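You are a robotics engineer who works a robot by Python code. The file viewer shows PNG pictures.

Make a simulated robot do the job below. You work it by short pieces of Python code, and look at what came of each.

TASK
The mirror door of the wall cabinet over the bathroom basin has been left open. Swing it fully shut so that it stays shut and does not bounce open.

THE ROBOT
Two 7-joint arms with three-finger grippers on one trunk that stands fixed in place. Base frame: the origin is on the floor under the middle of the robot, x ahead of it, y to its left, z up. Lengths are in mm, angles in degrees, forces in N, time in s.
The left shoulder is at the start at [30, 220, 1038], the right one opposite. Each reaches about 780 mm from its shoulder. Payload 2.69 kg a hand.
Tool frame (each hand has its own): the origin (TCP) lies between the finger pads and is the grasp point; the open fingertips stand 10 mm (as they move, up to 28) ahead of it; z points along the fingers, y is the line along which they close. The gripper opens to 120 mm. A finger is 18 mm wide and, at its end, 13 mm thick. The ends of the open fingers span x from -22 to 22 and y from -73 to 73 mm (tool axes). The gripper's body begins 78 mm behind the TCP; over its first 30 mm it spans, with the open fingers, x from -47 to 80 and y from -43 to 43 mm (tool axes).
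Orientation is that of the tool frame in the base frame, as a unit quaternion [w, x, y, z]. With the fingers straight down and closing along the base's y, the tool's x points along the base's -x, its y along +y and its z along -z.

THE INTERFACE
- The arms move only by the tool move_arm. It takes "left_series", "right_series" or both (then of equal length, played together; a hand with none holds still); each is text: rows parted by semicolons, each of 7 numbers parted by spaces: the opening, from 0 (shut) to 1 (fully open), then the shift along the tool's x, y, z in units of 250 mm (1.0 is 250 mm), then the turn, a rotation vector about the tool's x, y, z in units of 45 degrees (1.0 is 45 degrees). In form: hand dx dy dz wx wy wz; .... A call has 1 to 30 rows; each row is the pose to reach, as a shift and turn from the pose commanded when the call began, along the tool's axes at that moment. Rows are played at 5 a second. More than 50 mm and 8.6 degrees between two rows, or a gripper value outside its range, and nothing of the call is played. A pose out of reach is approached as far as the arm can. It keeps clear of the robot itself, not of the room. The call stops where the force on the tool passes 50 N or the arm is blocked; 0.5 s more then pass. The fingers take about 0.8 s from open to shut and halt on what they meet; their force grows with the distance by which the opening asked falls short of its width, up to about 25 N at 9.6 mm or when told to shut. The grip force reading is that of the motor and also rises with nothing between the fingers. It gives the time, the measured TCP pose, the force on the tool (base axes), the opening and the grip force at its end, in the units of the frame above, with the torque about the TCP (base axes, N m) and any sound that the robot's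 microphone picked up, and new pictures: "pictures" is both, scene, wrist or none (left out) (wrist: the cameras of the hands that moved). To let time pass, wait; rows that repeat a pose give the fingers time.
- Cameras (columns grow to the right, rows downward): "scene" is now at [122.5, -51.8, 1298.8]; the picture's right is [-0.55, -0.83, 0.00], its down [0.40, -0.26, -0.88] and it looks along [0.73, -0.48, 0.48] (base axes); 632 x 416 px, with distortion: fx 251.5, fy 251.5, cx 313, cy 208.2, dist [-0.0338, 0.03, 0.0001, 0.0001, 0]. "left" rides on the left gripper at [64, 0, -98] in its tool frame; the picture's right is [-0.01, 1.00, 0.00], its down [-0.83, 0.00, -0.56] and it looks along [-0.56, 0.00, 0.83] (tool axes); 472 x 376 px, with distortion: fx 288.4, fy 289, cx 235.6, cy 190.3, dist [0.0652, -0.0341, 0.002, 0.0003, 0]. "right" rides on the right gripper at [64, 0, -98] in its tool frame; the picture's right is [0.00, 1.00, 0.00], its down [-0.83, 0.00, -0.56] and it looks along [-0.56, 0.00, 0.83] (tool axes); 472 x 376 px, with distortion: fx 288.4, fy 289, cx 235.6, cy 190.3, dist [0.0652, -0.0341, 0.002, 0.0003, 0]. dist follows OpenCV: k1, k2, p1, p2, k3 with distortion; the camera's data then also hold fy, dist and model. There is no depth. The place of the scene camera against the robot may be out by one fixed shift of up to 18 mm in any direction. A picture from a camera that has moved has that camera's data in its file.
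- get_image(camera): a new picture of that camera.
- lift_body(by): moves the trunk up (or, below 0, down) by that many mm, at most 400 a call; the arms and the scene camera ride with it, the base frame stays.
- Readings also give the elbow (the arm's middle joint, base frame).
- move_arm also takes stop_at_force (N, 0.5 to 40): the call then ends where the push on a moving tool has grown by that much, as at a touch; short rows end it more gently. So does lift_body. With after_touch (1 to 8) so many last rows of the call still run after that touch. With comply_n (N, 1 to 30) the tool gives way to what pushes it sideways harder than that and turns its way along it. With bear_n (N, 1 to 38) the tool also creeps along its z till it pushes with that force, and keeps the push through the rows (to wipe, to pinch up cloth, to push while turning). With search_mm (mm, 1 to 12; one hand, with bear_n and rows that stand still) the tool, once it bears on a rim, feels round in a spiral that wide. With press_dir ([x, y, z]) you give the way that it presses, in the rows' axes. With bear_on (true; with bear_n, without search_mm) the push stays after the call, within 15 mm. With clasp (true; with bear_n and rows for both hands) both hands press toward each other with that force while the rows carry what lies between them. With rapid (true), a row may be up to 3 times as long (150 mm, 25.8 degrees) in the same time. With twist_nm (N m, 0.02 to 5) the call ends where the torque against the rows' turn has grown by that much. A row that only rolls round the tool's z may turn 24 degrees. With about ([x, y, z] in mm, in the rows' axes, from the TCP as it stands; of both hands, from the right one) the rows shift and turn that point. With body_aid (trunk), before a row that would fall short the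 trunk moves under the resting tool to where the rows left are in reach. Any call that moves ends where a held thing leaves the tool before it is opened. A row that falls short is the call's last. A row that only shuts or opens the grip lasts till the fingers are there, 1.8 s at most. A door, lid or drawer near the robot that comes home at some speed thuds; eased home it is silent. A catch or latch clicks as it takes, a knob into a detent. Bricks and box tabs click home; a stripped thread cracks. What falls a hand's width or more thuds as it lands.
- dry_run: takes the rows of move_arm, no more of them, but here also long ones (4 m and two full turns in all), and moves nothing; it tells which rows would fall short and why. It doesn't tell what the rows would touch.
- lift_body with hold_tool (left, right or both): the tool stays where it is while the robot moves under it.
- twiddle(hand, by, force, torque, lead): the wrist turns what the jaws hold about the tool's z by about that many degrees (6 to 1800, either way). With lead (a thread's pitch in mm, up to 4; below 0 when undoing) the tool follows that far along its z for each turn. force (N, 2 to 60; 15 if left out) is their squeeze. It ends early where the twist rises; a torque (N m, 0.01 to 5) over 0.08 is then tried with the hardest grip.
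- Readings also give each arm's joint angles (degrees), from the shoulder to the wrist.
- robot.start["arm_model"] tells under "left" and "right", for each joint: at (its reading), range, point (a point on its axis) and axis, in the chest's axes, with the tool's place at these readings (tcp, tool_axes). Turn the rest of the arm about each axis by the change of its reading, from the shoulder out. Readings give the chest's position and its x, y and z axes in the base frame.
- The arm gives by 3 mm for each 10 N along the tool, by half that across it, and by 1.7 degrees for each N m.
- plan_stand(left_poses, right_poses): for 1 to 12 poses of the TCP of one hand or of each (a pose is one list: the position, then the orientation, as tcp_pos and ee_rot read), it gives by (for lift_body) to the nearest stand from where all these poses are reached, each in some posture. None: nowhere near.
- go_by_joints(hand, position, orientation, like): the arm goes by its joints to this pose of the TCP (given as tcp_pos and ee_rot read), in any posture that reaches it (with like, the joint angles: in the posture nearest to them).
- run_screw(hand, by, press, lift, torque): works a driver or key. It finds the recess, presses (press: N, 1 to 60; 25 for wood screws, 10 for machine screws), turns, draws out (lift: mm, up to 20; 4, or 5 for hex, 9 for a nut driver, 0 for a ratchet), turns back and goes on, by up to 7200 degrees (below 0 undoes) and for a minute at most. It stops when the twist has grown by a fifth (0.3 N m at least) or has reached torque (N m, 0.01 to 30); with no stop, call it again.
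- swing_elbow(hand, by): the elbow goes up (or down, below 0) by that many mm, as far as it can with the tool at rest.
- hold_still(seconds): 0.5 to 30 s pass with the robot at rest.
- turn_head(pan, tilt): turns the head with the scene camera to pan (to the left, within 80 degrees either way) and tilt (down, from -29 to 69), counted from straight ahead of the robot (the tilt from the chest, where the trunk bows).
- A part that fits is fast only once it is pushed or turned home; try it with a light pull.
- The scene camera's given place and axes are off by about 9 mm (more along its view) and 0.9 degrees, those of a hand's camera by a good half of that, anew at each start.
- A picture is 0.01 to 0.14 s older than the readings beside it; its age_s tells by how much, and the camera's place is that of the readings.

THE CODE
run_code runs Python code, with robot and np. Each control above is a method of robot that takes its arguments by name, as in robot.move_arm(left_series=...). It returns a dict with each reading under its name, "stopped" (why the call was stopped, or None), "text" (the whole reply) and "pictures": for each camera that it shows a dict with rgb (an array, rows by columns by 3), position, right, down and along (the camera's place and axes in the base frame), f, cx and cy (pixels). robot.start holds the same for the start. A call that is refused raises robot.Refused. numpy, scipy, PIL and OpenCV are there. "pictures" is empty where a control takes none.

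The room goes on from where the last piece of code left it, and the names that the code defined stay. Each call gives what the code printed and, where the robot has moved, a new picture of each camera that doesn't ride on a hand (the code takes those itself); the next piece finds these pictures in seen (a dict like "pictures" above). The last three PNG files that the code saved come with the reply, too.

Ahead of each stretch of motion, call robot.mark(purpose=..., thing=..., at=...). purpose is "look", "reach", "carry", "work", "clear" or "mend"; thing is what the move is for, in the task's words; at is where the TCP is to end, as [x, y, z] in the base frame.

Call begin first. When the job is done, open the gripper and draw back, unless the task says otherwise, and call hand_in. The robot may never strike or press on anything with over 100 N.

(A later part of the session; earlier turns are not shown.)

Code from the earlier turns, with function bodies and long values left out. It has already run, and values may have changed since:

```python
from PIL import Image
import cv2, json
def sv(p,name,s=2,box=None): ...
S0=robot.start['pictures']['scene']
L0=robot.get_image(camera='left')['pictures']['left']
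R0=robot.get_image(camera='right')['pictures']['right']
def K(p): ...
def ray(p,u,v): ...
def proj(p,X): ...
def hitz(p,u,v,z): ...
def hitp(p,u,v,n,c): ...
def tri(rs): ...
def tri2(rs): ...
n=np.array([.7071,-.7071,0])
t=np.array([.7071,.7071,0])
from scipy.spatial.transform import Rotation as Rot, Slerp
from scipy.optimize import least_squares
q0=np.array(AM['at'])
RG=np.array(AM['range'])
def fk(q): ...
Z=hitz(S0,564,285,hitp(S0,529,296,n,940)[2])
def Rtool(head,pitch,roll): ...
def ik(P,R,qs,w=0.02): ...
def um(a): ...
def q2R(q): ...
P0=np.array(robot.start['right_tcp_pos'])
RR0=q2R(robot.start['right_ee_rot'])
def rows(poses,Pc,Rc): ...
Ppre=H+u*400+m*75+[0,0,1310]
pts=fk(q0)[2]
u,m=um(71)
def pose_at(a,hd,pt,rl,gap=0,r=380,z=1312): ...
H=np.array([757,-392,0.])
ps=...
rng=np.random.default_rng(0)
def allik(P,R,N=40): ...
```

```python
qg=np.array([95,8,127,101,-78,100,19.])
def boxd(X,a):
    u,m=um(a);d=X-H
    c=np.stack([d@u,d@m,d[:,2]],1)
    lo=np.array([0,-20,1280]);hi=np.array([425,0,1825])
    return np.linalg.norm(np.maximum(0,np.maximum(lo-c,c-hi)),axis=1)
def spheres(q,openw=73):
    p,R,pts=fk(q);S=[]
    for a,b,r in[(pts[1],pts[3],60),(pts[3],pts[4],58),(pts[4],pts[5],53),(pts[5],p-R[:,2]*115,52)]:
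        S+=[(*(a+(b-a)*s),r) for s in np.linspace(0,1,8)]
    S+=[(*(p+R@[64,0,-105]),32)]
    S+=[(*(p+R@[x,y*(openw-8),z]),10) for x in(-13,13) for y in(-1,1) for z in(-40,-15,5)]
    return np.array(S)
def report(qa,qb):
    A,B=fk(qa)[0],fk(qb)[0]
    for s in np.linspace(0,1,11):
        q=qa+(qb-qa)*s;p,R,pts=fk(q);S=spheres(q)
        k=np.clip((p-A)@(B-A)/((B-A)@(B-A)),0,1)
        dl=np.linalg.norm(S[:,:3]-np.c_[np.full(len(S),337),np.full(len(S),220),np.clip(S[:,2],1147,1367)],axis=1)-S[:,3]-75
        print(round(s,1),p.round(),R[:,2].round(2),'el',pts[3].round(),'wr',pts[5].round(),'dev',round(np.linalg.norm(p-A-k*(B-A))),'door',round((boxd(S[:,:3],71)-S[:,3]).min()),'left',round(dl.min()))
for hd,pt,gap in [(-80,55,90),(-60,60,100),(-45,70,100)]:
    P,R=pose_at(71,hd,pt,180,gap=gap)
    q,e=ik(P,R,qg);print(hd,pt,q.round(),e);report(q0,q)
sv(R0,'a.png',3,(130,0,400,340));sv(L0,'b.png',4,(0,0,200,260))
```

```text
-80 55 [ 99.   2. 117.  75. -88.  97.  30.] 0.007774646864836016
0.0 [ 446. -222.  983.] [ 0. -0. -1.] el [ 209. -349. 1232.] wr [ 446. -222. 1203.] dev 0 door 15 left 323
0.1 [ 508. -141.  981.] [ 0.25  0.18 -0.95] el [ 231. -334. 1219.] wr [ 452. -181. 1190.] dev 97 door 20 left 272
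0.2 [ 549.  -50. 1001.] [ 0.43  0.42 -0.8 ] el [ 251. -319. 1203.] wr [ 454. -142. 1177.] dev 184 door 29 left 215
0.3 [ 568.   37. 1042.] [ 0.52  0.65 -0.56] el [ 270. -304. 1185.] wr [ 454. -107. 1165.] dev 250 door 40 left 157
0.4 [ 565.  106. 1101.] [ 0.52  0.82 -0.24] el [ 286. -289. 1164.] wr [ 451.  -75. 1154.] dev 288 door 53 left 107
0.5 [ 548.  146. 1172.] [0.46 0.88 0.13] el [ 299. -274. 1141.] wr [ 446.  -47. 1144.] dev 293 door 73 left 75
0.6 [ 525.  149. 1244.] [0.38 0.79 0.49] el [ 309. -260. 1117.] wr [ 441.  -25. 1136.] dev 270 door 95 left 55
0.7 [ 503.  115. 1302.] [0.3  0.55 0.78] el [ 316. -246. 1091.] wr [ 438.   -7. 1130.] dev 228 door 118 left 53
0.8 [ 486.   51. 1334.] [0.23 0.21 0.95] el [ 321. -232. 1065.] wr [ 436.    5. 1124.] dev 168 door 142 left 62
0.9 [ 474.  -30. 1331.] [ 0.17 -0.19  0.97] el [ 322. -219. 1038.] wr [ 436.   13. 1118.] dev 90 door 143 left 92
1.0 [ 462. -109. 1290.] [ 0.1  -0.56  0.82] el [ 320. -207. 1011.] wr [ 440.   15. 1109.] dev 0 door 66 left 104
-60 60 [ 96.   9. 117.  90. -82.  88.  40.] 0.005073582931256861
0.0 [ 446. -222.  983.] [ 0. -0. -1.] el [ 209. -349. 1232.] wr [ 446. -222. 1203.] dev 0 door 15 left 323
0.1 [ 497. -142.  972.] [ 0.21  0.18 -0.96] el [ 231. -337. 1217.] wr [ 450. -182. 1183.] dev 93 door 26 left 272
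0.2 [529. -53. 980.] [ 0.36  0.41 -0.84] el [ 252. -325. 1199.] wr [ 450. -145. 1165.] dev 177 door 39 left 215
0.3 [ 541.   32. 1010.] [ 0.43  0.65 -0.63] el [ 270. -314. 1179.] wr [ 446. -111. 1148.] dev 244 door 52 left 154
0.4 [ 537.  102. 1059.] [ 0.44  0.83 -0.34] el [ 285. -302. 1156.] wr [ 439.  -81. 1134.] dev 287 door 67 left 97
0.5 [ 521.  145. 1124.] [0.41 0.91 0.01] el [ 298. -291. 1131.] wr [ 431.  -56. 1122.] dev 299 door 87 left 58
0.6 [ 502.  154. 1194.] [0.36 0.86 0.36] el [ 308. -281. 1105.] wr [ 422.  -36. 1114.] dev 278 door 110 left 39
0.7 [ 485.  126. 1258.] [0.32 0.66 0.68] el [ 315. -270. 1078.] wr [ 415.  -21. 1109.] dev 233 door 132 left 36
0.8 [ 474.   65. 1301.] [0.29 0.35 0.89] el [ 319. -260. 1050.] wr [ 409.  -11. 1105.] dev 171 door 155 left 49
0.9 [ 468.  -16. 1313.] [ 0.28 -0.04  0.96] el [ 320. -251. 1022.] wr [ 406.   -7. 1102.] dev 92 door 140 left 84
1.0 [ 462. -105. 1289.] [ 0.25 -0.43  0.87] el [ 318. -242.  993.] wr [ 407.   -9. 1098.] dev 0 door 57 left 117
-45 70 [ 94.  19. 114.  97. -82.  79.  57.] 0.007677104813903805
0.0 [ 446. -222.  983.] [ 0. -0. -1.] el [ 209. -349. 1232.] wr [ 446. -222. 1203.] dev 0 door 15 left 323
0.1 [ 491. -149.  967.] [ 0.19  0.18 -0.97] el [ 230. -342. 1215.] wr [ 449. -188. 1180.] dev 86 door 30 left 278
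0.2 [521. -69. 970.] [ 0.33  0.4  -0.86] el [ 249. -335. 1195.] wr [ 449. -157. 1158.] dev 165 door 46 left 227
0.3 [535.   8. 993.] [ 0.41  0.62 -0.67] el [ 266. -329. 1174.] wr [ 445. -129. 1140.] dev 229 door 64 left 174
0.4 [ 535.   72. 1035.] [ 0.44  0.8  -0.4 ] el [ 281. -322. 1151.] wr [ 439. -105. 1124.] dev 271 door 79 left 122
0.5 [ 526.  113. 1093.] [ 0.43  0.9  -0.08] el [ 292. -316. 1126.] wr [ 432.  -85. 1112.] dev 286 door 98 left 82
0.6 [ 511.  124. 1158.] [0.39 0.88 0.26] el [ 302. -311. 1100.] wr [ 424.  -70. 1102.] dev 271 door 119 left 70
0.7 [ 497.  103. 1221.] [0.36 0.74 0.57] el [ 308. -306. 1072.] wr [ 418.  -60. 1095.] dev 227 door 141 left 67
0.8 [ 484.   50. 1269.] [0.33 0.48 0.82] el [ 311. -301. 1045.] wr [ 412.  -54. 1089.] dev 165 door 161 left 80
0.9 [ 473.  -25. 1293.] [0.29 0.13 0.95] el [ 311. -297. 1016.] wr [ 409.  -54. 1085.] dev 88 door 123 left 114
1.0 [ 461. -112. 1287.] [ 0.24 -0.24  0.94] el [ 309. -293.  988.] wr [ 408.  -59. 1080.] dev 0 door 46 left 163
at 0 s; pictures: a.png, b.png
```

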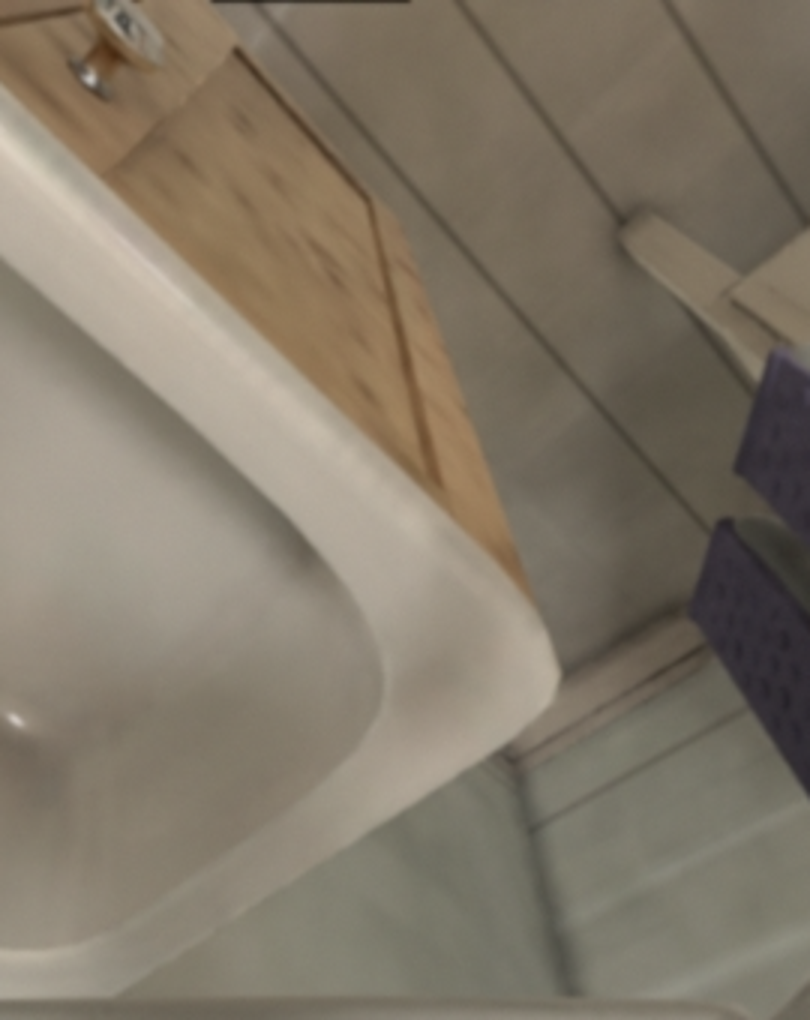

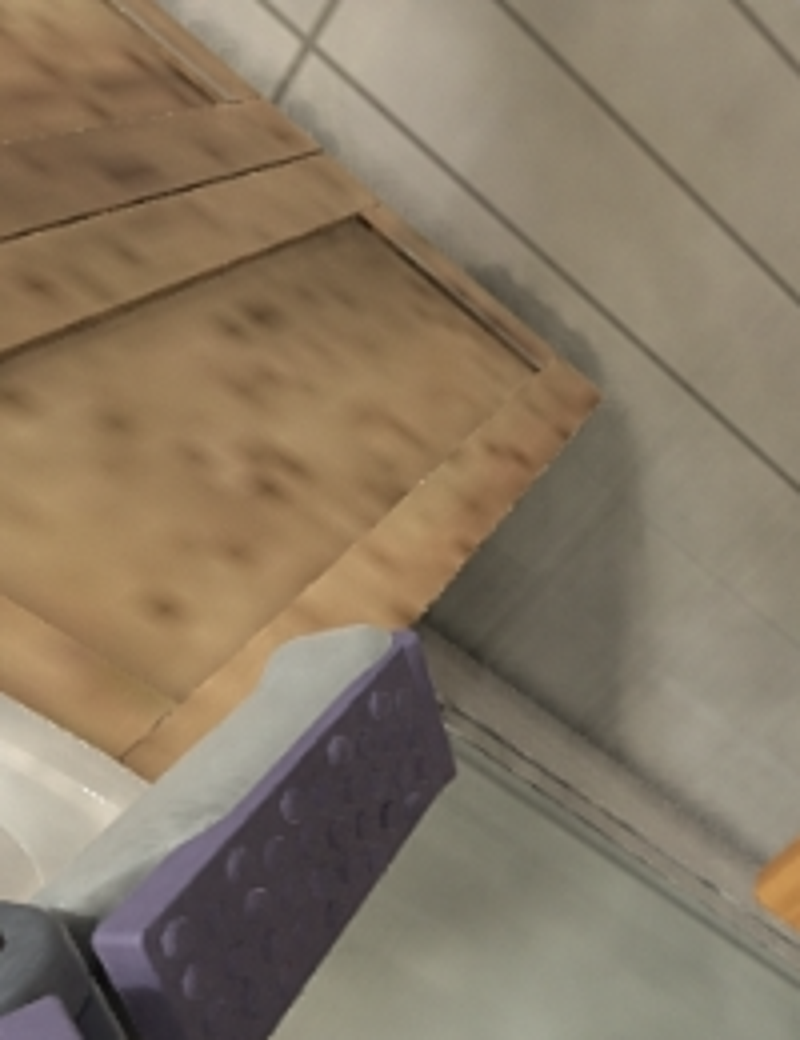

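```python
# basin's left rim from both hand cameras
nl=np.cross(ray(L0,0,172),ray(L0,35,194))
for uv in[(315,235),(167,331)]:
    X=hitp(R0,*uv,nl,nl@L0['position']);print('rim',X,X@n,X@t)
for z in(800,850):
    X=hitz(R0,316,222,z);print(z,X,X@n,X@t)
def resample(Ps,Rs,N,ease=True):
    d=[0]
    for i in range(1,len(Ps)):
        d.append(d[-1]+max(np.linalg.norm(Ps[i]-Ps[i-1])/50,np.degrees(Rot.from_matrix(Rs[i-1].T@Rs[i]).magnitude())/8.6)+1e-9)
    d=np.array(d);w=np.ones(N)
    if ease: w[:2]=[.4,.75];w[-3:]=[.8,.55,.25]
    s=np.cumsum(w)/w.sum()*d[-1];s=np.minimum(s,d[-1])
    sl=Slerp(d,Rot.from_matrix(Rs));Ps=np.array(Ps)
    return [(np.array([np.interp(x,d,Ps[:,k]) for k in range(3)]),sl(x).as_matrix()) for x in s],d[-1]/w.sum()
def track(ps,q,verbose=True,a=71):
    for i,(g,P,R) in enumerate(ps):
        q,e=ik(P,R,q);S=spheres(q,13+60*g);pts=fk(q)[2]
        if verbose and (i%3==2 or i==len(ps)-1): print(i+1,P.round(),q.round(),'e',round(e),'el',pts[3].round(),'door',round((boxd(S[:,:3],a)-S[:,3]).min()))
    return q
def approach(hd,pt,rl,gap,pw,N=20,r=355,z=1325):
    P,R=pose_at(71,hd,pt,rl,gap=gap,r=r,z=z);qb,e=ik(P,R,qg)
    Q=[q0+(qb-q0)*s**np.array(pw) for s in np.linspace(0,1,80)]
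    F_=[fk(q) for q in Q]
    return resample([f[0] for f in F_],[f[1] for f in F_],N),qb
for hd,pt,rl,pw in [(-65,50,180,[1,2.5,1,1,1,1,1]),(-65,50,180,[1,2.5,1,1,2,1,1]),(-60,58,180,[1,2.5,1,1,1,1,1])]:
    (ap,mx),qb=approach(hd,pt,rl,60,pw)
    ps=[(0,P,R) for P,R in ap]
    for a in np.linspace(71,0,10):
        ps.append((0,*pose_at(a,np.interp(a,[0,45,71],[-35,-45,hd]),np.interp(a,[0,45,71],[30,45,pt]),rl,r=355,z=1325)))
    print(hd,pt,rl,pw,mx,qb.round(),robot.dry_run(right_series=rows(ps,P0,RR0))['text'])
    track(ps,q0)
```

```text
rim [ 658.965 -110.092  776.99 ] 543.7997366017229 388.1083202721044
rim [-684.574   35.136 1708.701] -508.90741326545367 -459.217391776652
800 [ 616.158 -120.681  800.   ] 521.0188895274922 350.3518696326359
850 [ 574.143 -138.845  850.   ] 504.1540796444711 307.7994691965234
-65 50 180 [1, 2.5, 1, 1, 1, 1, 1] 1.4013993118575914 [ 97.   8. 123.  89. -78.  91.  33.] right hand would fall short: row 17 (row 17: joint 1 at its end (1 is at the shoulder); short by 31.0 mm and 277.0 degrees; another posture of the arm reaches the last pose; with body_aid the robot looks for a place from which the rows are in reach)
3 [ 514. -117.  983.] [152.  28.  49.  87. -47. -55.  31.] e 0 el [ 232. -340. 1214.] door 28
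6 [ 558.   17. 1052.] [142.  27.  62.  87. -48. -23.  28.] e 0 el [ 259. -331. 1184.] door 48
9 [ 551.   88. 1171.] [127.  26.  83.  88. -52.   4.  22.] e 0 el [ 289. -324. 1129.] door 84
12 [ 518.   72. 1287.] [112.  21. 102.  88. -68.  28.  29.] e 0 el [ 309. -301. 1072.] door 118
15 [ 487.  -17. 1345.] [104.  15. 114.  89. -75.  56.  32.] e 0 el [ 318. -272. 1035.] door 144
18 [ 470. -121. 1324.] [ 97.   8. 124.  89. -80.  82.  33.] e 0 el [ 319. -241. 1001.] door 95
21 [ 440. -202. 1304.] [ 91.  16. 130. 103. -77.  87.  28.] e 0 el [ 309. -281.  977.] door 9
24 [ 390. -343. 1306.] [ 83.  49. 146. 133. -41.  84.  39.] e 0 el [ 224. -432.  979.] door 35
27 [ 403. -491. 1308.] [ 82.  86. 146. 123. -15.  67.  73.] e 0 el [  73. -511. 1044.] door 153
30 [ 478. -620. 1312.] [ 90.  79. 145.  88.  -5.  34.  66.] e 0 el [ 104. -504. 1040.] door 236
-65 50 180 [1, 2.5, 1, 1, 2, 1, 1] 1.373527060596782 [ 97.   8. 123.  89. -78.  91.  33.] right hand would fall short: row 17 (row 17: the arm is stretched; short by 25.0 mm and 228.0 degrees; another posture of the arm reaches the last pose; with body_aid the robot looks for a place from which the rows are in reach)
3 [ 504. -111.  983.] [152.  29.  49.  87. -44. -56.  32.] e 0 el [ 232. -342. 1212.] door 29
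6 [ 548.   22. 1052.] [142.  27.  63.  87. -43. -24.  29.] e 0 el [ 260. -333. 1181.] door 50
9 [ 553.   87. 1169.] [128.  26.  82.  88. -46.   4.  25.] e 0 el [ 288. -324. 1131.] door 82
12 [ 532.   67. 1282.] [114.  21. 100.  88. -60.  30.  29.] e 0 el [ 308. -302. 1078.] door 115
15 [ 502.  -20. 1340.] [106.  16. 111.  89. -69.  58.  32.] e 0 el [ 317. -275. 1043.] door 140
18 [ 474. -121. 1322.] [ 99.  10. 120.  89. -76.  85.  33.] e 0 el [ 320. -247. 1012.] door 97
21 [ 440. -202. 1304.] [ 94.  18. 126. 103. -74.  91.  29.] e 0 el [ 310. -291.  990.] door 9
24 [ 390. -343. 1306.] [ 83.  49. 146. 133. -41.  84.  39.] e 0 el [ 224. -432.  979.] door 35
27 [ 403. -491. 1308.] [ 82.  86. 146. 123. -15.  67.  73.] e 0 el [  73. -511. 1044.] door 153
30 [ 478. -620. 1312.] [ 90.  79. 145.  88.  -5.  34.  66.] e 0 el [ 104. -504. 1040.] door 236
-60 58 180 [1, 2.5, 1, 1, 1, 1, 1] 1.344926157653724 [ 95.  15. 121.  94. -78.  86.  40.] right hand would fall short: row 18 (row 18: the arm is stretched; short by 21.0 mm and 218.0 degrees; another posture of the arm reaches the last pose; with body_aid the robot looks for a place from which the rows are in reach)
3 [ 509. -117.  976.] [152.  28.  48.  88. -47. -55.  32.] e 0 el [ 233. -340. 1213.] door 31
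6 [ 548.   17. 1034.] [142.  27.  61.  89. -47. -23.  29.] e 0 el [ 260. -332. 1182.] door 55
9 [ 543.   89. 1142.] [126.  27.  81.  90. -50.   2.  24.] e 0 el [ 288. -329. 1125.] door 93
12 [ 517.   76. 1254.] [109.  23. 104.  92. -68.  23.  31.] e 0 el [ 308. -311. 1056.] door 132
15 [ 490.  -10. 1321.] [101.  18. 114.  93. -77.  50.  36.] e 0 el [ 314. -289. 1018.] door 145
18 [ 471. -120. 1316.] [ 93.  13. 124.  94. -82.  74.  38.] e 0 el [ 313. -266.  983.] door 97
21 [ 440. -205. 1302.] [ 87.  22. 131. 107. -78.  79.  36.] e 0 el [ 298. -309.  961.] door 7
24 [ 390. -344. 1306.] [ 83.  50. 146. 133. -41.  84.  40.] e 0 el [ 221. -435.  978.] door 36
27 [ 403. -491. 1308.] [ 82.  86. 146. 123. -15.  67.  73.] e 0 el [  73. -511. 1044.] door 153
30 [ 478. -620. 1312.] [ 90.  79. 145.  88.  -5.  34.  66.] e 0 el [ 104. -504. 1040.] door 236
at 0 s; pictures: scene
```

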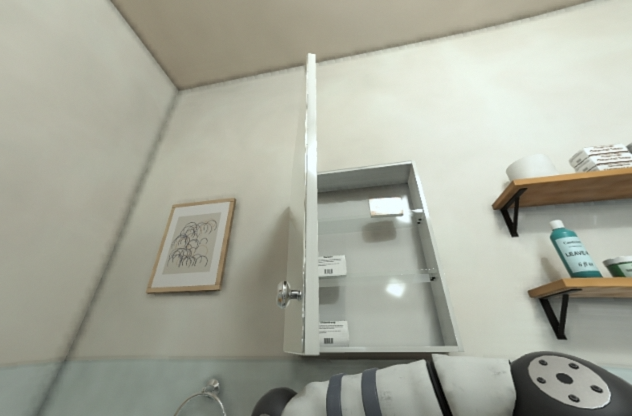

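```python
def rows(poses,Pc,Rc,check=False):
    out=[];pw=np.zeros(3);pd=np.zeros(3);mx=[0,0]
    for g,P,R in poses:
        d=Rc.T@(P-Pc);w=np.degrees(Rot.from_matrix(Rc.T@R).as_rotvec());a=np.linalg.norm(w)
        if a>1:
            w2=w*(a-360)/a
            if np.linalg.norm(w2-pw)<np.linalg.norm(w-pw): w=w2
        mx=[max(mx[0],np.linalg.norm(d-pd)),max(mx[1],np.linalg.norm(w-pw))];pw=w;pd=d
        out.append(' '.join('%.4f'%v for v in [g,*(d/250),*(w/45)]))
    if check: print('max step',np.round(mx,1))
    return '; '.join(out)
(ap,mx),qb=approach(-60,60,180,115,[1,2.5,1,1,1.6,1,1],N=30,z=1345)
ps1=[(max(0,1-(i+1)/10),P,R) for i,(P,R) in enumerate(ap)]
print(mx,qb.round(),robot.dry_run(right_series=rows(ps1,P0,RR0,True))['text'])
track(ps1,q0)
ps=ps1[1::2]+[(0,*pose_at(71,-65,50,180,gap=40,r=355,z=1330))]
for a in np.linspace(71,0,14):
    ps.append((0,*pose_at(a,np.interp(a,[0,45,71],[-38,-50,-66]),np.interp(a,[0,45,71],[30,45,48]),180,r=355,z=1325)))
print(robot.dry_run(right_series=rows(ps,P0,RR0,True))['text'])
```

```text
max step [35.5  7.9]
0.8384883158811566 [100.   5. 119.  79. -80.  84.  45.] every row is in reach
3 [ 490. -158.  981.] [155.  29.  45.  86. -44. -65.  33.] e 0 el [ 223. -345. 1221.] door 21
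6 [ 538.  -73. 1006.] [149.  28.  53.  85. -44. -45.  33.] e 0 el [ 240. -338. 1205.] door 30
9 [ 569.   -1. 1057.] [143.  27.  60.  84. -43. -26.  32.] e 0 el [ 256. -331. 1188.] door 42
12 [ 583.   49. 1126.] [136.  26.  70.  83. -43.  -8.  29.] e 0 el [ 273. -326. 1163.] door 57
15 [ 581.   72. 1200.] [125.  25.  86.  82. -48.   6.  26.] e 0 el [ 293. -317. 1122.] door 82
18 [ 567.   66. 1269.] [114.  21. 102.  82. -62.  19.  31.] e 0 el [ 309. -299. 1078.] door 110
21 [ 546.   34. 1319.] [108.  16. 109.  81. -72.  36.  38.] e 0 el [ 316. -277. 1055.] door 130
24 [ 523.  -15. 1344.] [104.  12. 115.  80. -78.  54.  41.] e 0 el [ 320. -255. 1035.] door 149
27 [ 502.  -72. 1338.] [100.   6. 121.  79. -82.  71.  43.] e 0 el [ 321. -230. 1016.] door 141
30 [ 491. -102. 1322.] [ 97.   4. 124.  79. -84.  81.  44.] e 0 el [ 320. -216. 1006.] door 122
max step [73.4 17.3]
every row is in reach
at 0 s; pictures: scene
```

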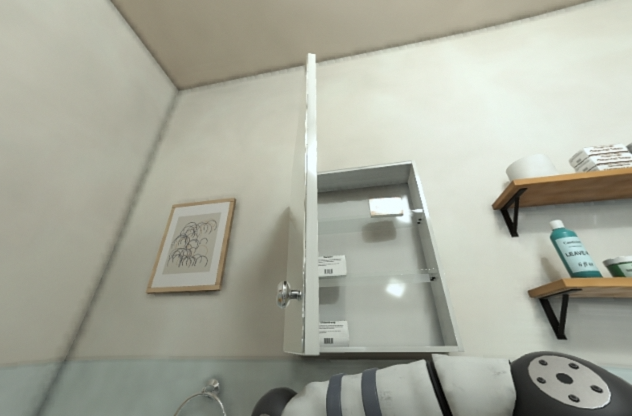

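```python
def ikz(P,R,qs,ez):
    def f(q):
        p,r,pts=fk(q)
        return np.r_[p-P,np.degrees(Rot.from_matrix(r@R.T).as_rotvec())*4,.01*(q-qs),.1*(pts[3][2]-ez)]
    s=least_squares(f,np.clip(qs,RG[:,0]+1.1,RG[:,1]-1.1),bounds=(RG[:,0]+1,RG[:,1]-1));return s.x
dip=np.interp(np.arange(1,31),[0,2,4,7,12,20,26,30],[0,10,22,30,32,22,6,0])
ps1b=[(g,P-[0.5*d,0,d],R) for (g,P,R),d in zip(ps1,dip)]
for ps in(ps1,ps1b):
    q=q0;o=[]
    for i,(g,P,R) in enumerate(ps):
        q=ikz(P,R,q,min(1232+6*(i+1),1260));S=spheres(q,13+60*g);o.append(round((boxd(S[:,:3],71)-S[:,3]).min()))
    print(o)
print(robot.dry_run(right_series=rows(ps1b,P0,RR0,True))['text'])
print([p[1].round().tolist() for p in ps1b])
```

```text
[14, 11, 8, 4, 0, 0, 1, 4, 6, 9, 13, 17, 22, 30, 39, 45, 49, 53, 57, 61, 59, 51, 45, 42, 42, 43, 45, 49, 60, 67]
[17, 19, 19, 18, 15, 16, 18, 18, 19, 20, 22, 27, 31, 38, 46, 52, 56, 59, 63, 67, 63, 55, 49, 46, 45, 45, 47, 51, 62, 67]
max step [34.2  7.9]
every row is in reach
[[452.0, -210.0, 976.0], [465.0, -188.0, 970.0], [482.0, -158.0, 965.0], [496.0, -129.0, 964.0], [511.0, -100.0, 970.0], [524.0, -73.0, 979.0], [535.0, -47.0, 990.0], [546.0, -22.0, 1007.0], [554.0, -1.0, 1026.0], [560.0, 19.0, 1048.0], [564.0, 36.0, 1070.0], [567.0, 49.0, 1094.0], [568.0, 60.0, 1120.0], [568.0, 68.0, 1146.0], [567.0, 72.0, 1172.0], [564.0, 73.0, 1197.0], [560.0, 71.0, 1222.0], [554.0, 66.0, 1244.0], [549.0, 58.0, 1265.0], [542.0, 47.0, 1283.0], [536.0, 34.0, 1300.0], [530.0, 19.0, 1314.0], [524.0, 3.0, 1325.0], [518.0, -15.0, 1333.0], [512.0, -34.0, 1337.0], [506.0, -53.0, 1337.0], [500.0, -72.0, 1333.0], [495.0, -88.0, 1328.0], [492.0, -98.0, 1323.0], [491.0, -102.0, 1322.0]]
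at 0 s; pictures: scene
```

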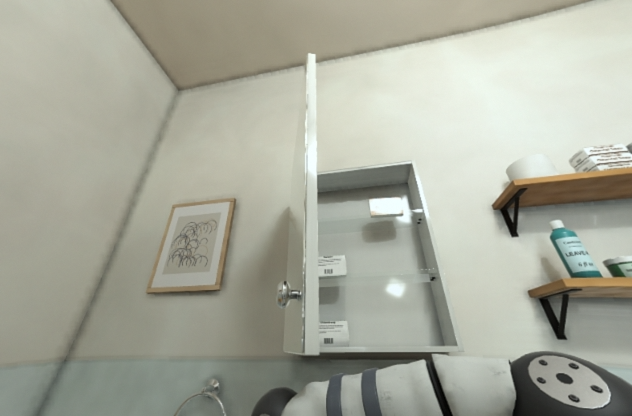

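```python
robot.mark(purpose='reach',thing='mirror door',at=ps1b[-1][1].round().tolist())
r1=robot.move_arm(right_series=rows(ps1b,P0,RR0),pictures='both')
print(r1['text'])
S1=r1['pictures']['scene'];R1=r1['pictures']['right']
sv(S1,'s1.png',2);sv(R1,'r1.png',2.5)
```

```text
t: 6.7
left_tcp_pos: [337.0, 219.8, 1146.7]
left_ee_rot: [0.001, 0.0, 1.0, 0.0]
left_ft_force: [-0.3, -1.2, 0.1]
left_moment: [0.0, -0.02, 0.01]
left_gripper_width: 119.9
left_grasp_force: 0.1
left_joint angles: [169.6, 38.3, 65.9, 85.4, -44.0, -111.6, 45.7]
left_elbow: [150.6, 377.8, 1253.0]
right_tcp_pos: [491.3, -101.4, 1321.2]
right_ee_rot: [0.483, 0.226, -0.127, 0.837]
right_ft_force: [0.5, 0.0, 0.1]
right_moment: [0.02, 0.01, -0.01]
right_gripper_width: 0.1
right_grasp_force: 20.8
right_joint angles: [106.6, 8.4, 109.3, 79.1, -71.6, 91.2, 46.4]
right_elbow: [320.2, -236.8, 1045.1]
right joints allow a turn about the tool's z of: [120.0, -230.0]
trunk travel left (down, up): [-401.0, 37.0]
chest position: [10.5, -1.4, 1044.8]
chest axes: [[0.956, 0.0, -0.2933], [0.0, 1.0, 0.0], [0.2933, 0.0, 0.956]]
head pan, tilt: [-33.5, -28.6]
at 7 s; pictures: scene, s1.png, r1.png
```

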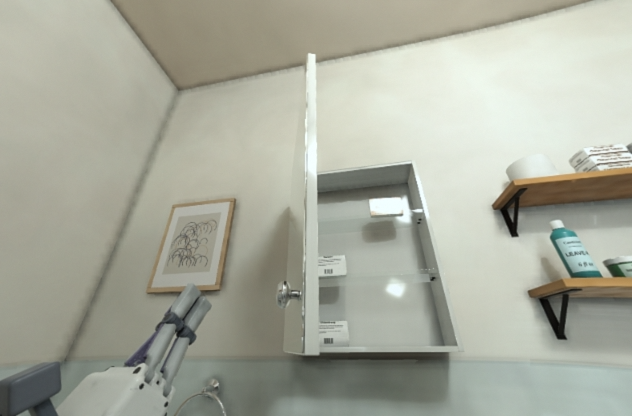

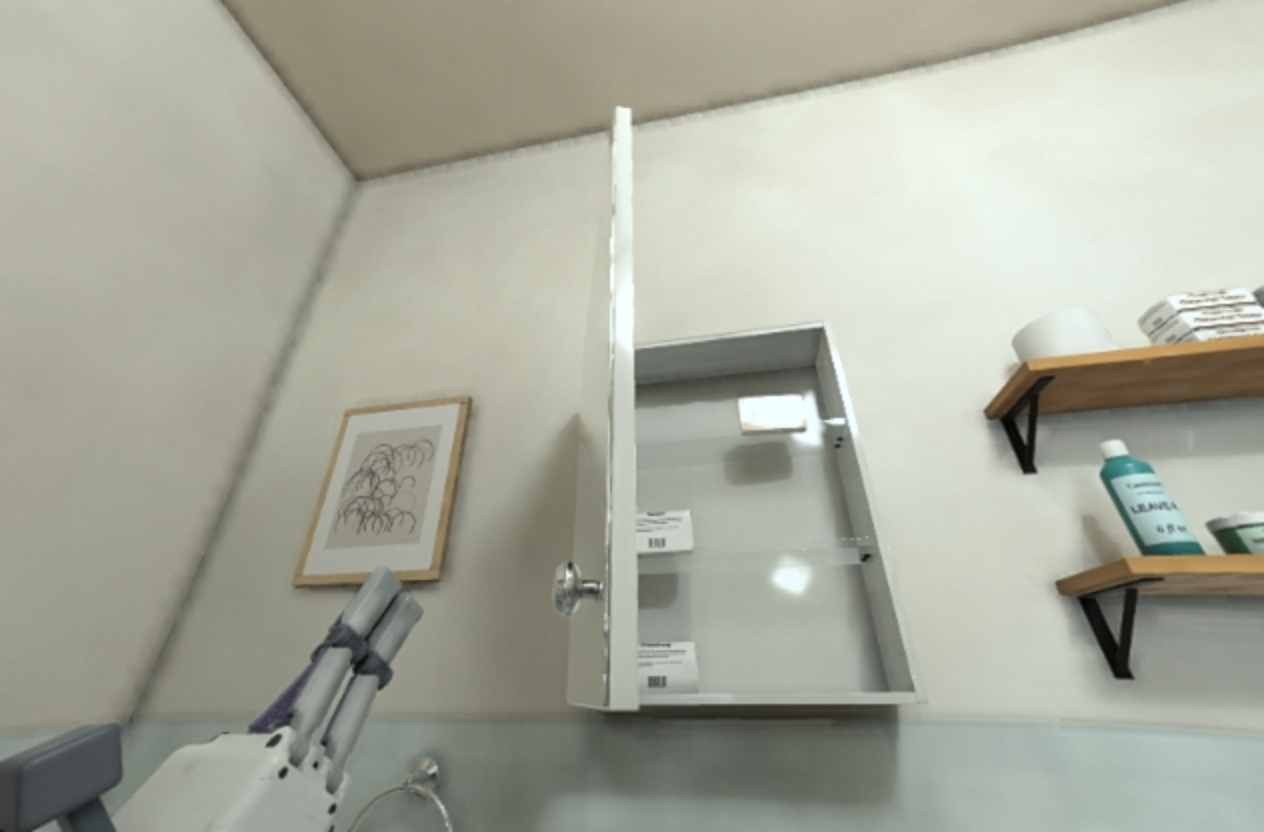

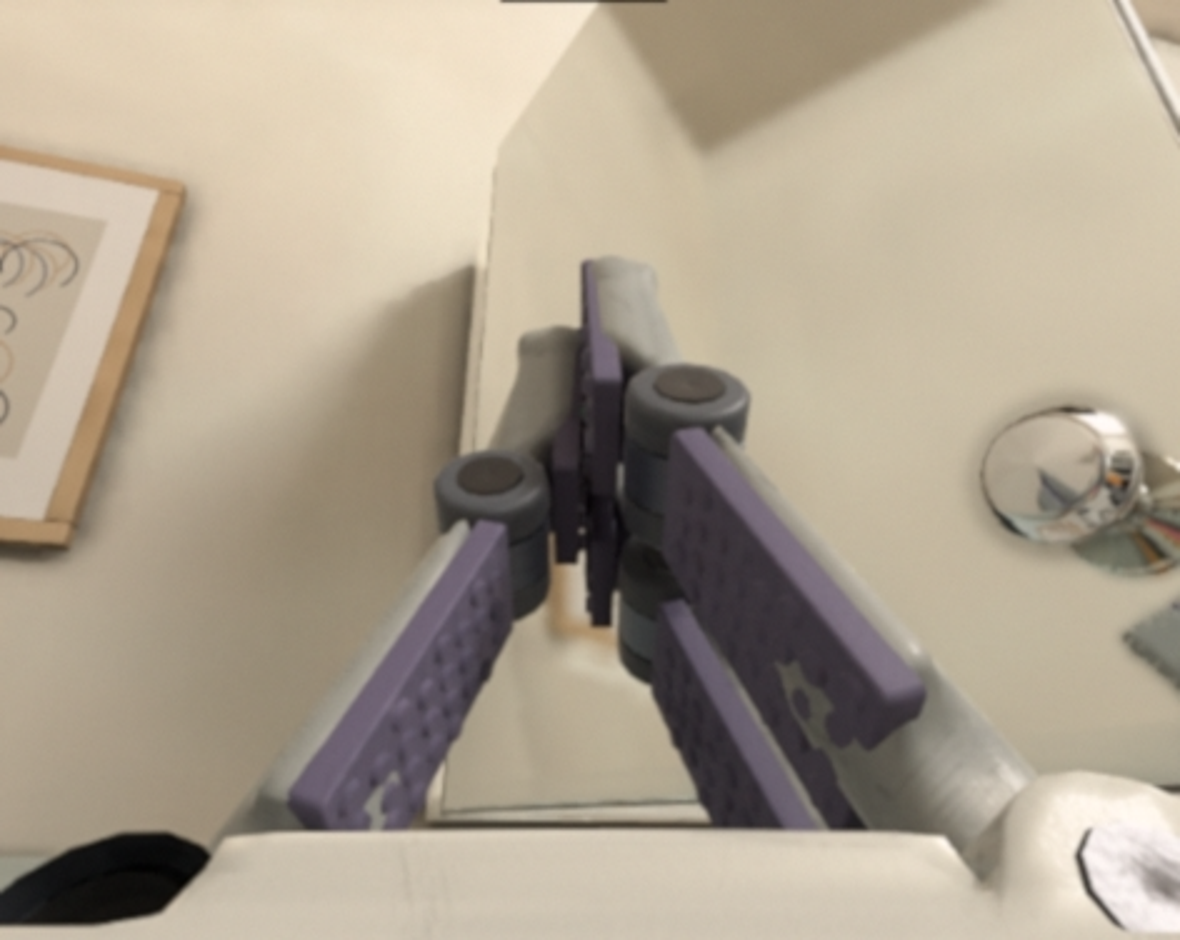

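```python
print({k:v for k,v in R1.items() if k!='rgb'})
Pc=ps1b[-1][1];Rc=ps1b[-1][2]
Pm=np.array(r1['right_tcp_pos']);Rm=q2R(r1['right_ee_rot'])
print('tips in scene x2',2*proj(S1,[Pm+Rm@[x,7,28] for x in(13,-13)]))
print('tips in hand x2.5',2.5*proj(R1,[Pm+Rm@np.array(c) for c in[(22,0,28),(22,13,28),(9,-13,28),(22,0,22)]]))
def T(s,h):
    rs=[(S1['position'],ray(S1,(s[0]+.5)/2-.5,(s[1]+.5)/2-.5)),(R1['position'],ray(R1,(h[0]+.5)/2.5-.5,(h[1]+.5)/2.5-.5))]
    X=tri(rs);return X,np.linalg.norm(np.cross(X-rs[0][0],rs[0][1])),tri2(rs)
for nm,s,h in[('pic TR',(471,396),(186,184)),('pic BR',(440,580),(68,546)),('hinge top',(579,413),(498,150)),('hinge bot mirror',(567,701),(443,809)),('knob head',(568,588),(1062,475)),('knob face',(555,588),(1042,477)),('free edge',(612,400),(1150,70))]:
    X,e,x2=T(s,h);print(nm,X.round(),'res',round(e,1),'n',round(X@n),'t',round(X@t),x2.round())
```

```text
{'position': array([ 439. ,  -11.4, 1267.6]), 'right': array([-0.868, -0.497,  0.008]), 'down': array([ 0.213, -0.387, -0.897]), 'along': array([ 0.449, -0.777,  0.441]), 'f': 288.4, 'cx': 235.6, 'cy': 190.3, 'fy': 289.0, 'dist': array([ 0.065, -0.034,  0.002,  0.   ,  0.   ]), 'model': 'radial', 'age_s': 0.032}
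tips in scene x2 [[384.159 594.125]
 [407.724 619.799]]
tips in hand x2.5 [[588.346 272.025]
 [661.809 272.332]
 [518.536 340.635]
 [588.342 283.492]]
pic TR [1048. -271. 1840.] res 5.6 n 932 t 550 [1105. -289.]
pic BR [1064. -279. 1470.] res 1.4 n 950 t 555 [1074. -282.]
hinge top [ 646. -290. 1638.] res 34.3 n 662 t 252 [ 751. -376.]
hinge bot mirror [ 750. -379. 1284.] res 2.2 n 798 t 262 [ 749. -379.]
knob head [ 420. -205. 1352.] res 4.4 n 442 t 152 [ 420. -204.]
knob face [ 424. -199. 1351.] res 5.5 n 441 t 159 [ 425. -197.]
free edge [ 371. -207. 1468.] res 3.7 n 408 t 116 [ 372. -205.]
at 7 s; pictures: none, as the robot has not moved
```

```python
S1c=dict(S1)
tipc=Pm+Rm@[0,7,28];d=ray(S1,199.8,293.0);o=S1['position']
shift=(tipc-o)-d*((tipc-o)@d);print('scene shift',shift);S1c['position']=o+shift
def Tc(s,h):
    rs=[(S1c['position'],ray(S1c,(s[0]+.5)/2-.5,(s[1]+.5)/2-.5)),(R1['position'],ray(R1,(h[0]+.5)/2.5-.5,(h[1]+.5)/2.5-.5))]
    X=tri(rs);return X,np.linalg.norm(np.cross(X-rs[0][0],rs[0][1])),tri2(rs)
Kh=Tc((568,588),(1062,475));Kf=Tc((555,588),(1042,477));Hb=Tc((567,701),(443,809));Fe=Tc((612,400),(1150,70));print(Kh,Kf,Hb,Fe,sep='\n')
H=np.r_[Hb[2],0];dd=Fe[2]-Hb[2];a0=225-np.degrees(np.arctan2(dd[1],dd[0]));u,m=um(a0)
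kr=(Kf[0]-H)@u;km=(Kf[0]-H)@m;kz=Kf[0][2];print('a0',a0,'w',np.linalg.norm(dd),kr,km,kz,'H n,t',H@n,H@t)
CN=np.array([-19.,10,27])
def push_pose(a,gap=0):
    u,m=um(a)
    R=Rtool(np.interp(a,[0,20,45,a0],[-40,-43,-52,-67]),np.interp(a,[0,20,45,a0],[30,38,46,50]),180)
    return H+u*(kr-2)+m*(km+gap)+[0,0,kz+1]-R@CN,R
Pk,Rk=push_pose(a0);print(Pc,Pk,np.linalg.norm(Pk-Pc))
sl=Slerp([0,1],Rot.from_matrix([Rc,Rk]));C=Pk+m*40
ps2=[(0,(1-s)**2*Pc+2*s*(1-s)*C+s*s*Pk,sl(s).as_matrix()) for s in[.1,.3,.55,.76,.9,1.0]]
w=np.interp(np.arange(24),[0,1,6,14,23],[8,10,25,25,4]);aend=4.0
for a in a0-(a0-aend)*np.cumsum(w)/w.sum(): ps2.append((0,*push_pose(a)))
print(robot.dry_run(right_series=rows(ps2,Pc,Rc,True))['text'])
q1=np.array(r1['right_joint angles']);track(ps2,q1,a=0)
print([round(np.linalg.norm(b[1]-a[1])) for a,b in zip([(0,Pc)]+ps2[:-1],ps2)])
```

```text
scene shift [  1.946  -0.868 -12.945]
(array([ 420.106, -203.111, 1344.403]), np.float64(1.7288249014525676), array([ 420.007, -203.728]))
(array([ 424.537, -196.628, 1343.333]), np.float64(0.6108157936057103), array([ 424.506, -196.848]))
(array([ 746.542, -376.641, 1277.797]), np.float64(4.222189867965872), array([ 748.583, -378.283]))
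(array([ 373.018, -204.491, 1458.927]), np.float64(1.1880133505212944), array([ 372.502, -204.989]))
a0 69.73970739361411 w 414.0869098162428 370.32695688555236 29.369914306244517 1343.3331287581227 H n,t 796.8070716191645 261.83908800899366
[ 490.98  -102.065 1321.616] [ 423.09  -164.185 1335.863] 93.11784821966206
max step [25.1  3.1]
every row is in reach
3 [ 445. -134. 1333.] [107.  12. 113.  92. -69.  97.  33.] e 0 el [ 320. -258. 1049.] door 363
6 [ 423. -164. 1336.] [107.  15. 116.  99. -68. 101.  26.] e 0 el [ 318. -272. 1050.] door 357
9 [ 408. -191. 1336.] [106.  20. 118. 108. -65. 100.  24.] e 0 el [ 312. -299. 1045.] door 349
12 [ 385. -244. 1337.] [103.  30. 124. 121. -57.  99.  25.] e 0 el [ 293. -349. 1035.] door 328
15 [ 368. -317. 1338.] [ 98.  46. 136. 131. -42.  94.  31.] e 0 el [ 248. -416. 1023.] door 289
18 [ 367. -391. 1340.] [ 93.  61. 146. 132. -25.  87.  42.] e 0 el [ 185. -469. 1024.] door 238
21 [ 381. -464. 1342.] [ 92.  78. 146. 126. -12.  74.  58.] e 0 el [ 110. -503. 1042.] door 177
24 [ 403. -519. 1344.] [ 92.  82. 146. 116.  -7.  63.  62.] e 0 el [  90. -508. 1047.] door 123
27 [ 422. -553. 1346.] [ 93.  81. 146. 107.  -4.  56.  60.] e 0 el [  95. -507. 1047.] door 85
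30 [ 433. -569. 1346.] [ 94.  80. 146. 103.  -2.  52.  58.] e 0 el [ 102. -505. 1046.] door 67
[12, 21, 24, 18, 12, 8, 8, 10, 13, 16, 19, 22, 25, 25, 25, 25, 25, 25, 25, 25, 25, 22, 20, 18, 15, 13, 11, 9, 6, 4]
at 7 s; pictures: scene
```

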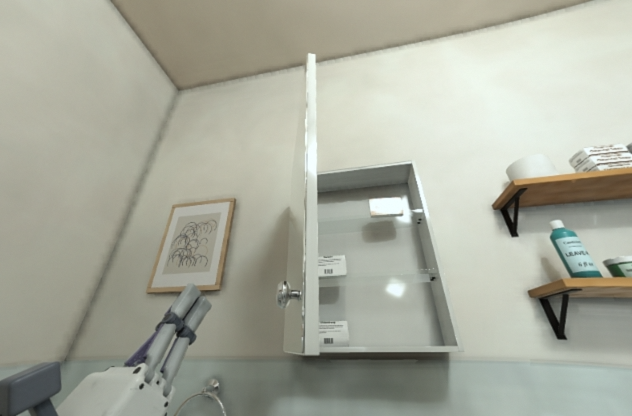

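```python
robot.mark(purpose='work',thing='mirror door',at=ps2[-1][1].round().tolist())
r2=robot.move_arm(right_series=rows(ps2,Pc,Rc),pictures='both')
print(r2['text'],r2['stopped'])
S2=r2['pictures']['scene'];R2=r2['pictures']['right']
sv(S2,'s2.png',4,(250,130,530,416));sv(R2,'r2.png',2.5)
```

```text
t: 13.2
left_tcp_pos: [336.8, 219.8, 1146.8]
left_ee_rot: [0.001, 0.0, 1.0, 0.0]
left_ft_force: [0.5, -0.5, 0.3]
left_moment: [0.01, 0.02, 0.02]
left_gripper_width: 119.9
left_grasp_force: 0.1
left_joint angles: [169.5, 38.3, 65.9, 85.5, -44.0, -111.5, 45.7]
left_elbow: [153.2, 379.0, 1251.4]
right_tcp_pos: [432.9, -567.6, 1345.9]
right_ee_rot: [0.304, 0.457, -0.166, 0.819]
right_ft_force: [0.7, -0.1, 0.2]
right_moment: [-0.01, -0.01, 0.04]
right_gripper_width: 0.1
right_grasp_force: 19.8
right_joint angles: [113.9, 82.5, 122.4, 102.3, -2.8, 52.0, 63.9]
right_elbow: [89.4, -507.4, 1059.1]
right joints allow a turn about the tool's z of: [110.0, -240.0]
trunk travel left (down, up): [-401.0, 37.0]
chest position: [10.2, -0.1, 1045.0]
chest axes: [[0.9566, 0.0, -0.2914], [0.0, 1.0, 0.0], [0.2914, 0.0, 0.9566]]
head pan, tilt: [-33.5, -28.6]
heard: click None
at 13 s; pictures: scene, s2.png, r2.png
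```

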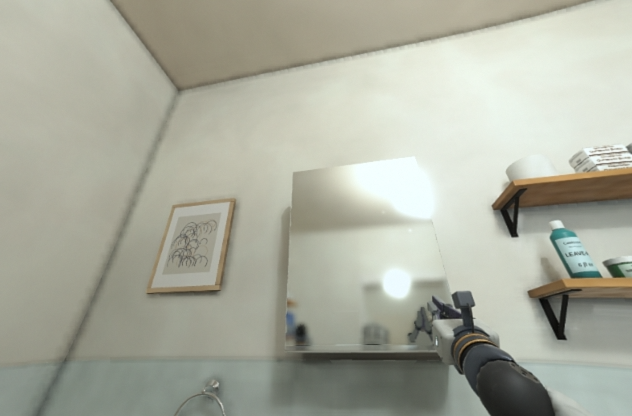

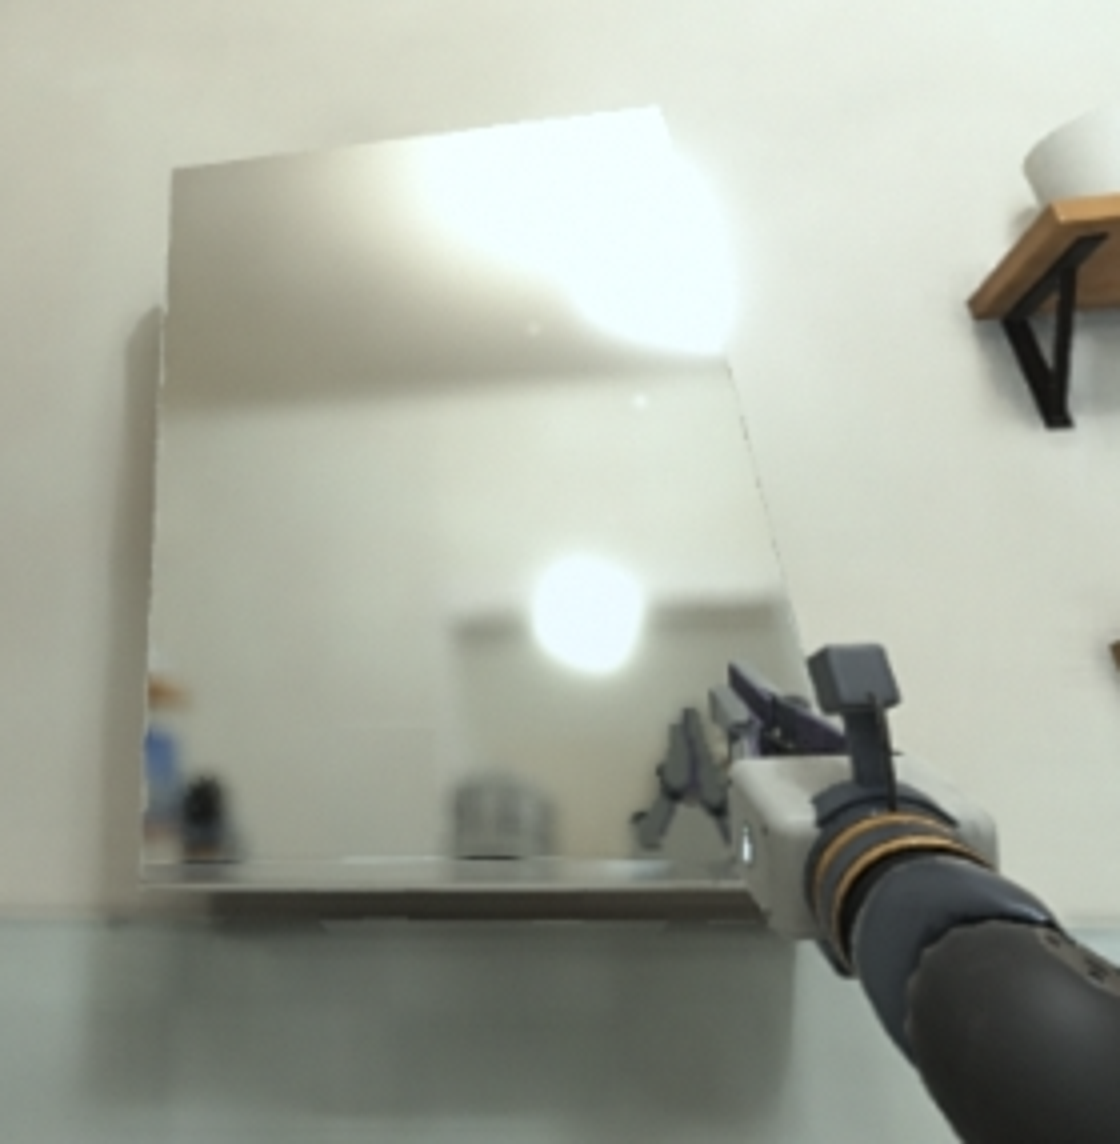

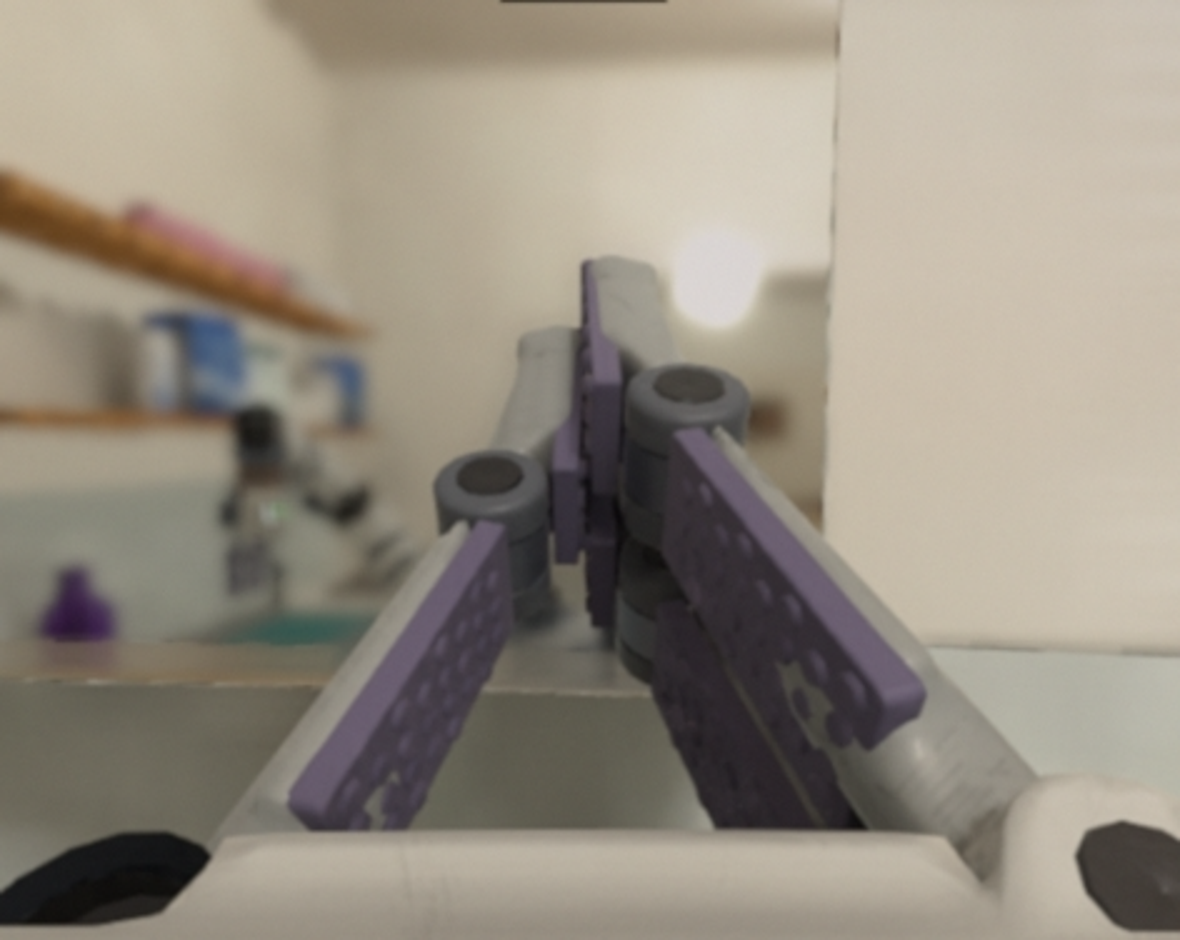

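```python
def avg(cam,N=6):
    ps=[robot.get_image(camera=cam)['pictures'][cam] for _ in range(N)]
    p=dict(ps[-1]);p['rgb']=np.mean([x['rgb'] for x in ps],0).astype(np.uint8);return p
S2=avg('scene',3)
print(S1['position'],S2['position'],S1['along'],S2['along'])
box=(395,145,435,180)
def st(p,box):
    a=p['rgb'][box[1]:box[3],box[0]:box[2]].astype(float);a=np.clip((a-150)*2.4,0,255).astype(np.uint8)
    return cv2.resize(a,None,fx=14,fy=14,interpolation=cv2.INTER_CUBIC)
Image.fromarray(np.hstack([st(S1,box),st(S2,box)])).save('a.png')
box=(490,165,530,215)
Image.fromarray(np.hstack([st(S1,box),st(S2,box)])).save('b.png')
TL=hitp(S2,292.8,171.8,n,797);TR=hitz(S2,414.5,155.8,TL[2]);CB=hitz(S1,412,160.2,TL[2]);CL=hitz(S1,318,172.6,TL[2])
print(TL,TR,CB,'door dir',np.degrees(np.arctan2(*(TL-TR)[[1,0]])),'cab dir',np.degrees(np.arctan2(*(CL-CB)[[1,0]])))
print('n: door TL,TR',TL@n,TR@n,'cab',CL@n,CB@n,'t',TR@t,CB@t)
a,b=hitz(S1,307.7,52.8,TL[2]),hitz(S1,315.2,53.6,TL[2]);print('door thickness',np.linalg.norm(a-b))
```

```text
[ 122.5  -51.8 1298.8] [ 121.9  -51.8 1299.4] [ 0.732 -0.484  0.479] [ 0.732 -0.484  0.479]
[ 746.266 -380.873 1826.629] [ 459.137 -661.504 1826.629] [ 478.644 -673.797 1826.629] door dir 44.344271916910174 cab dir 43.99600436570059
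n: door TL,TR 797.0 792.4052031513773 cab 820.3668066251901 814.8910333876195 t -143.0940968042337 -137.99328528855395
door thickness 15.56794068723867
at 13 s; pictures: a.png, b.png
```

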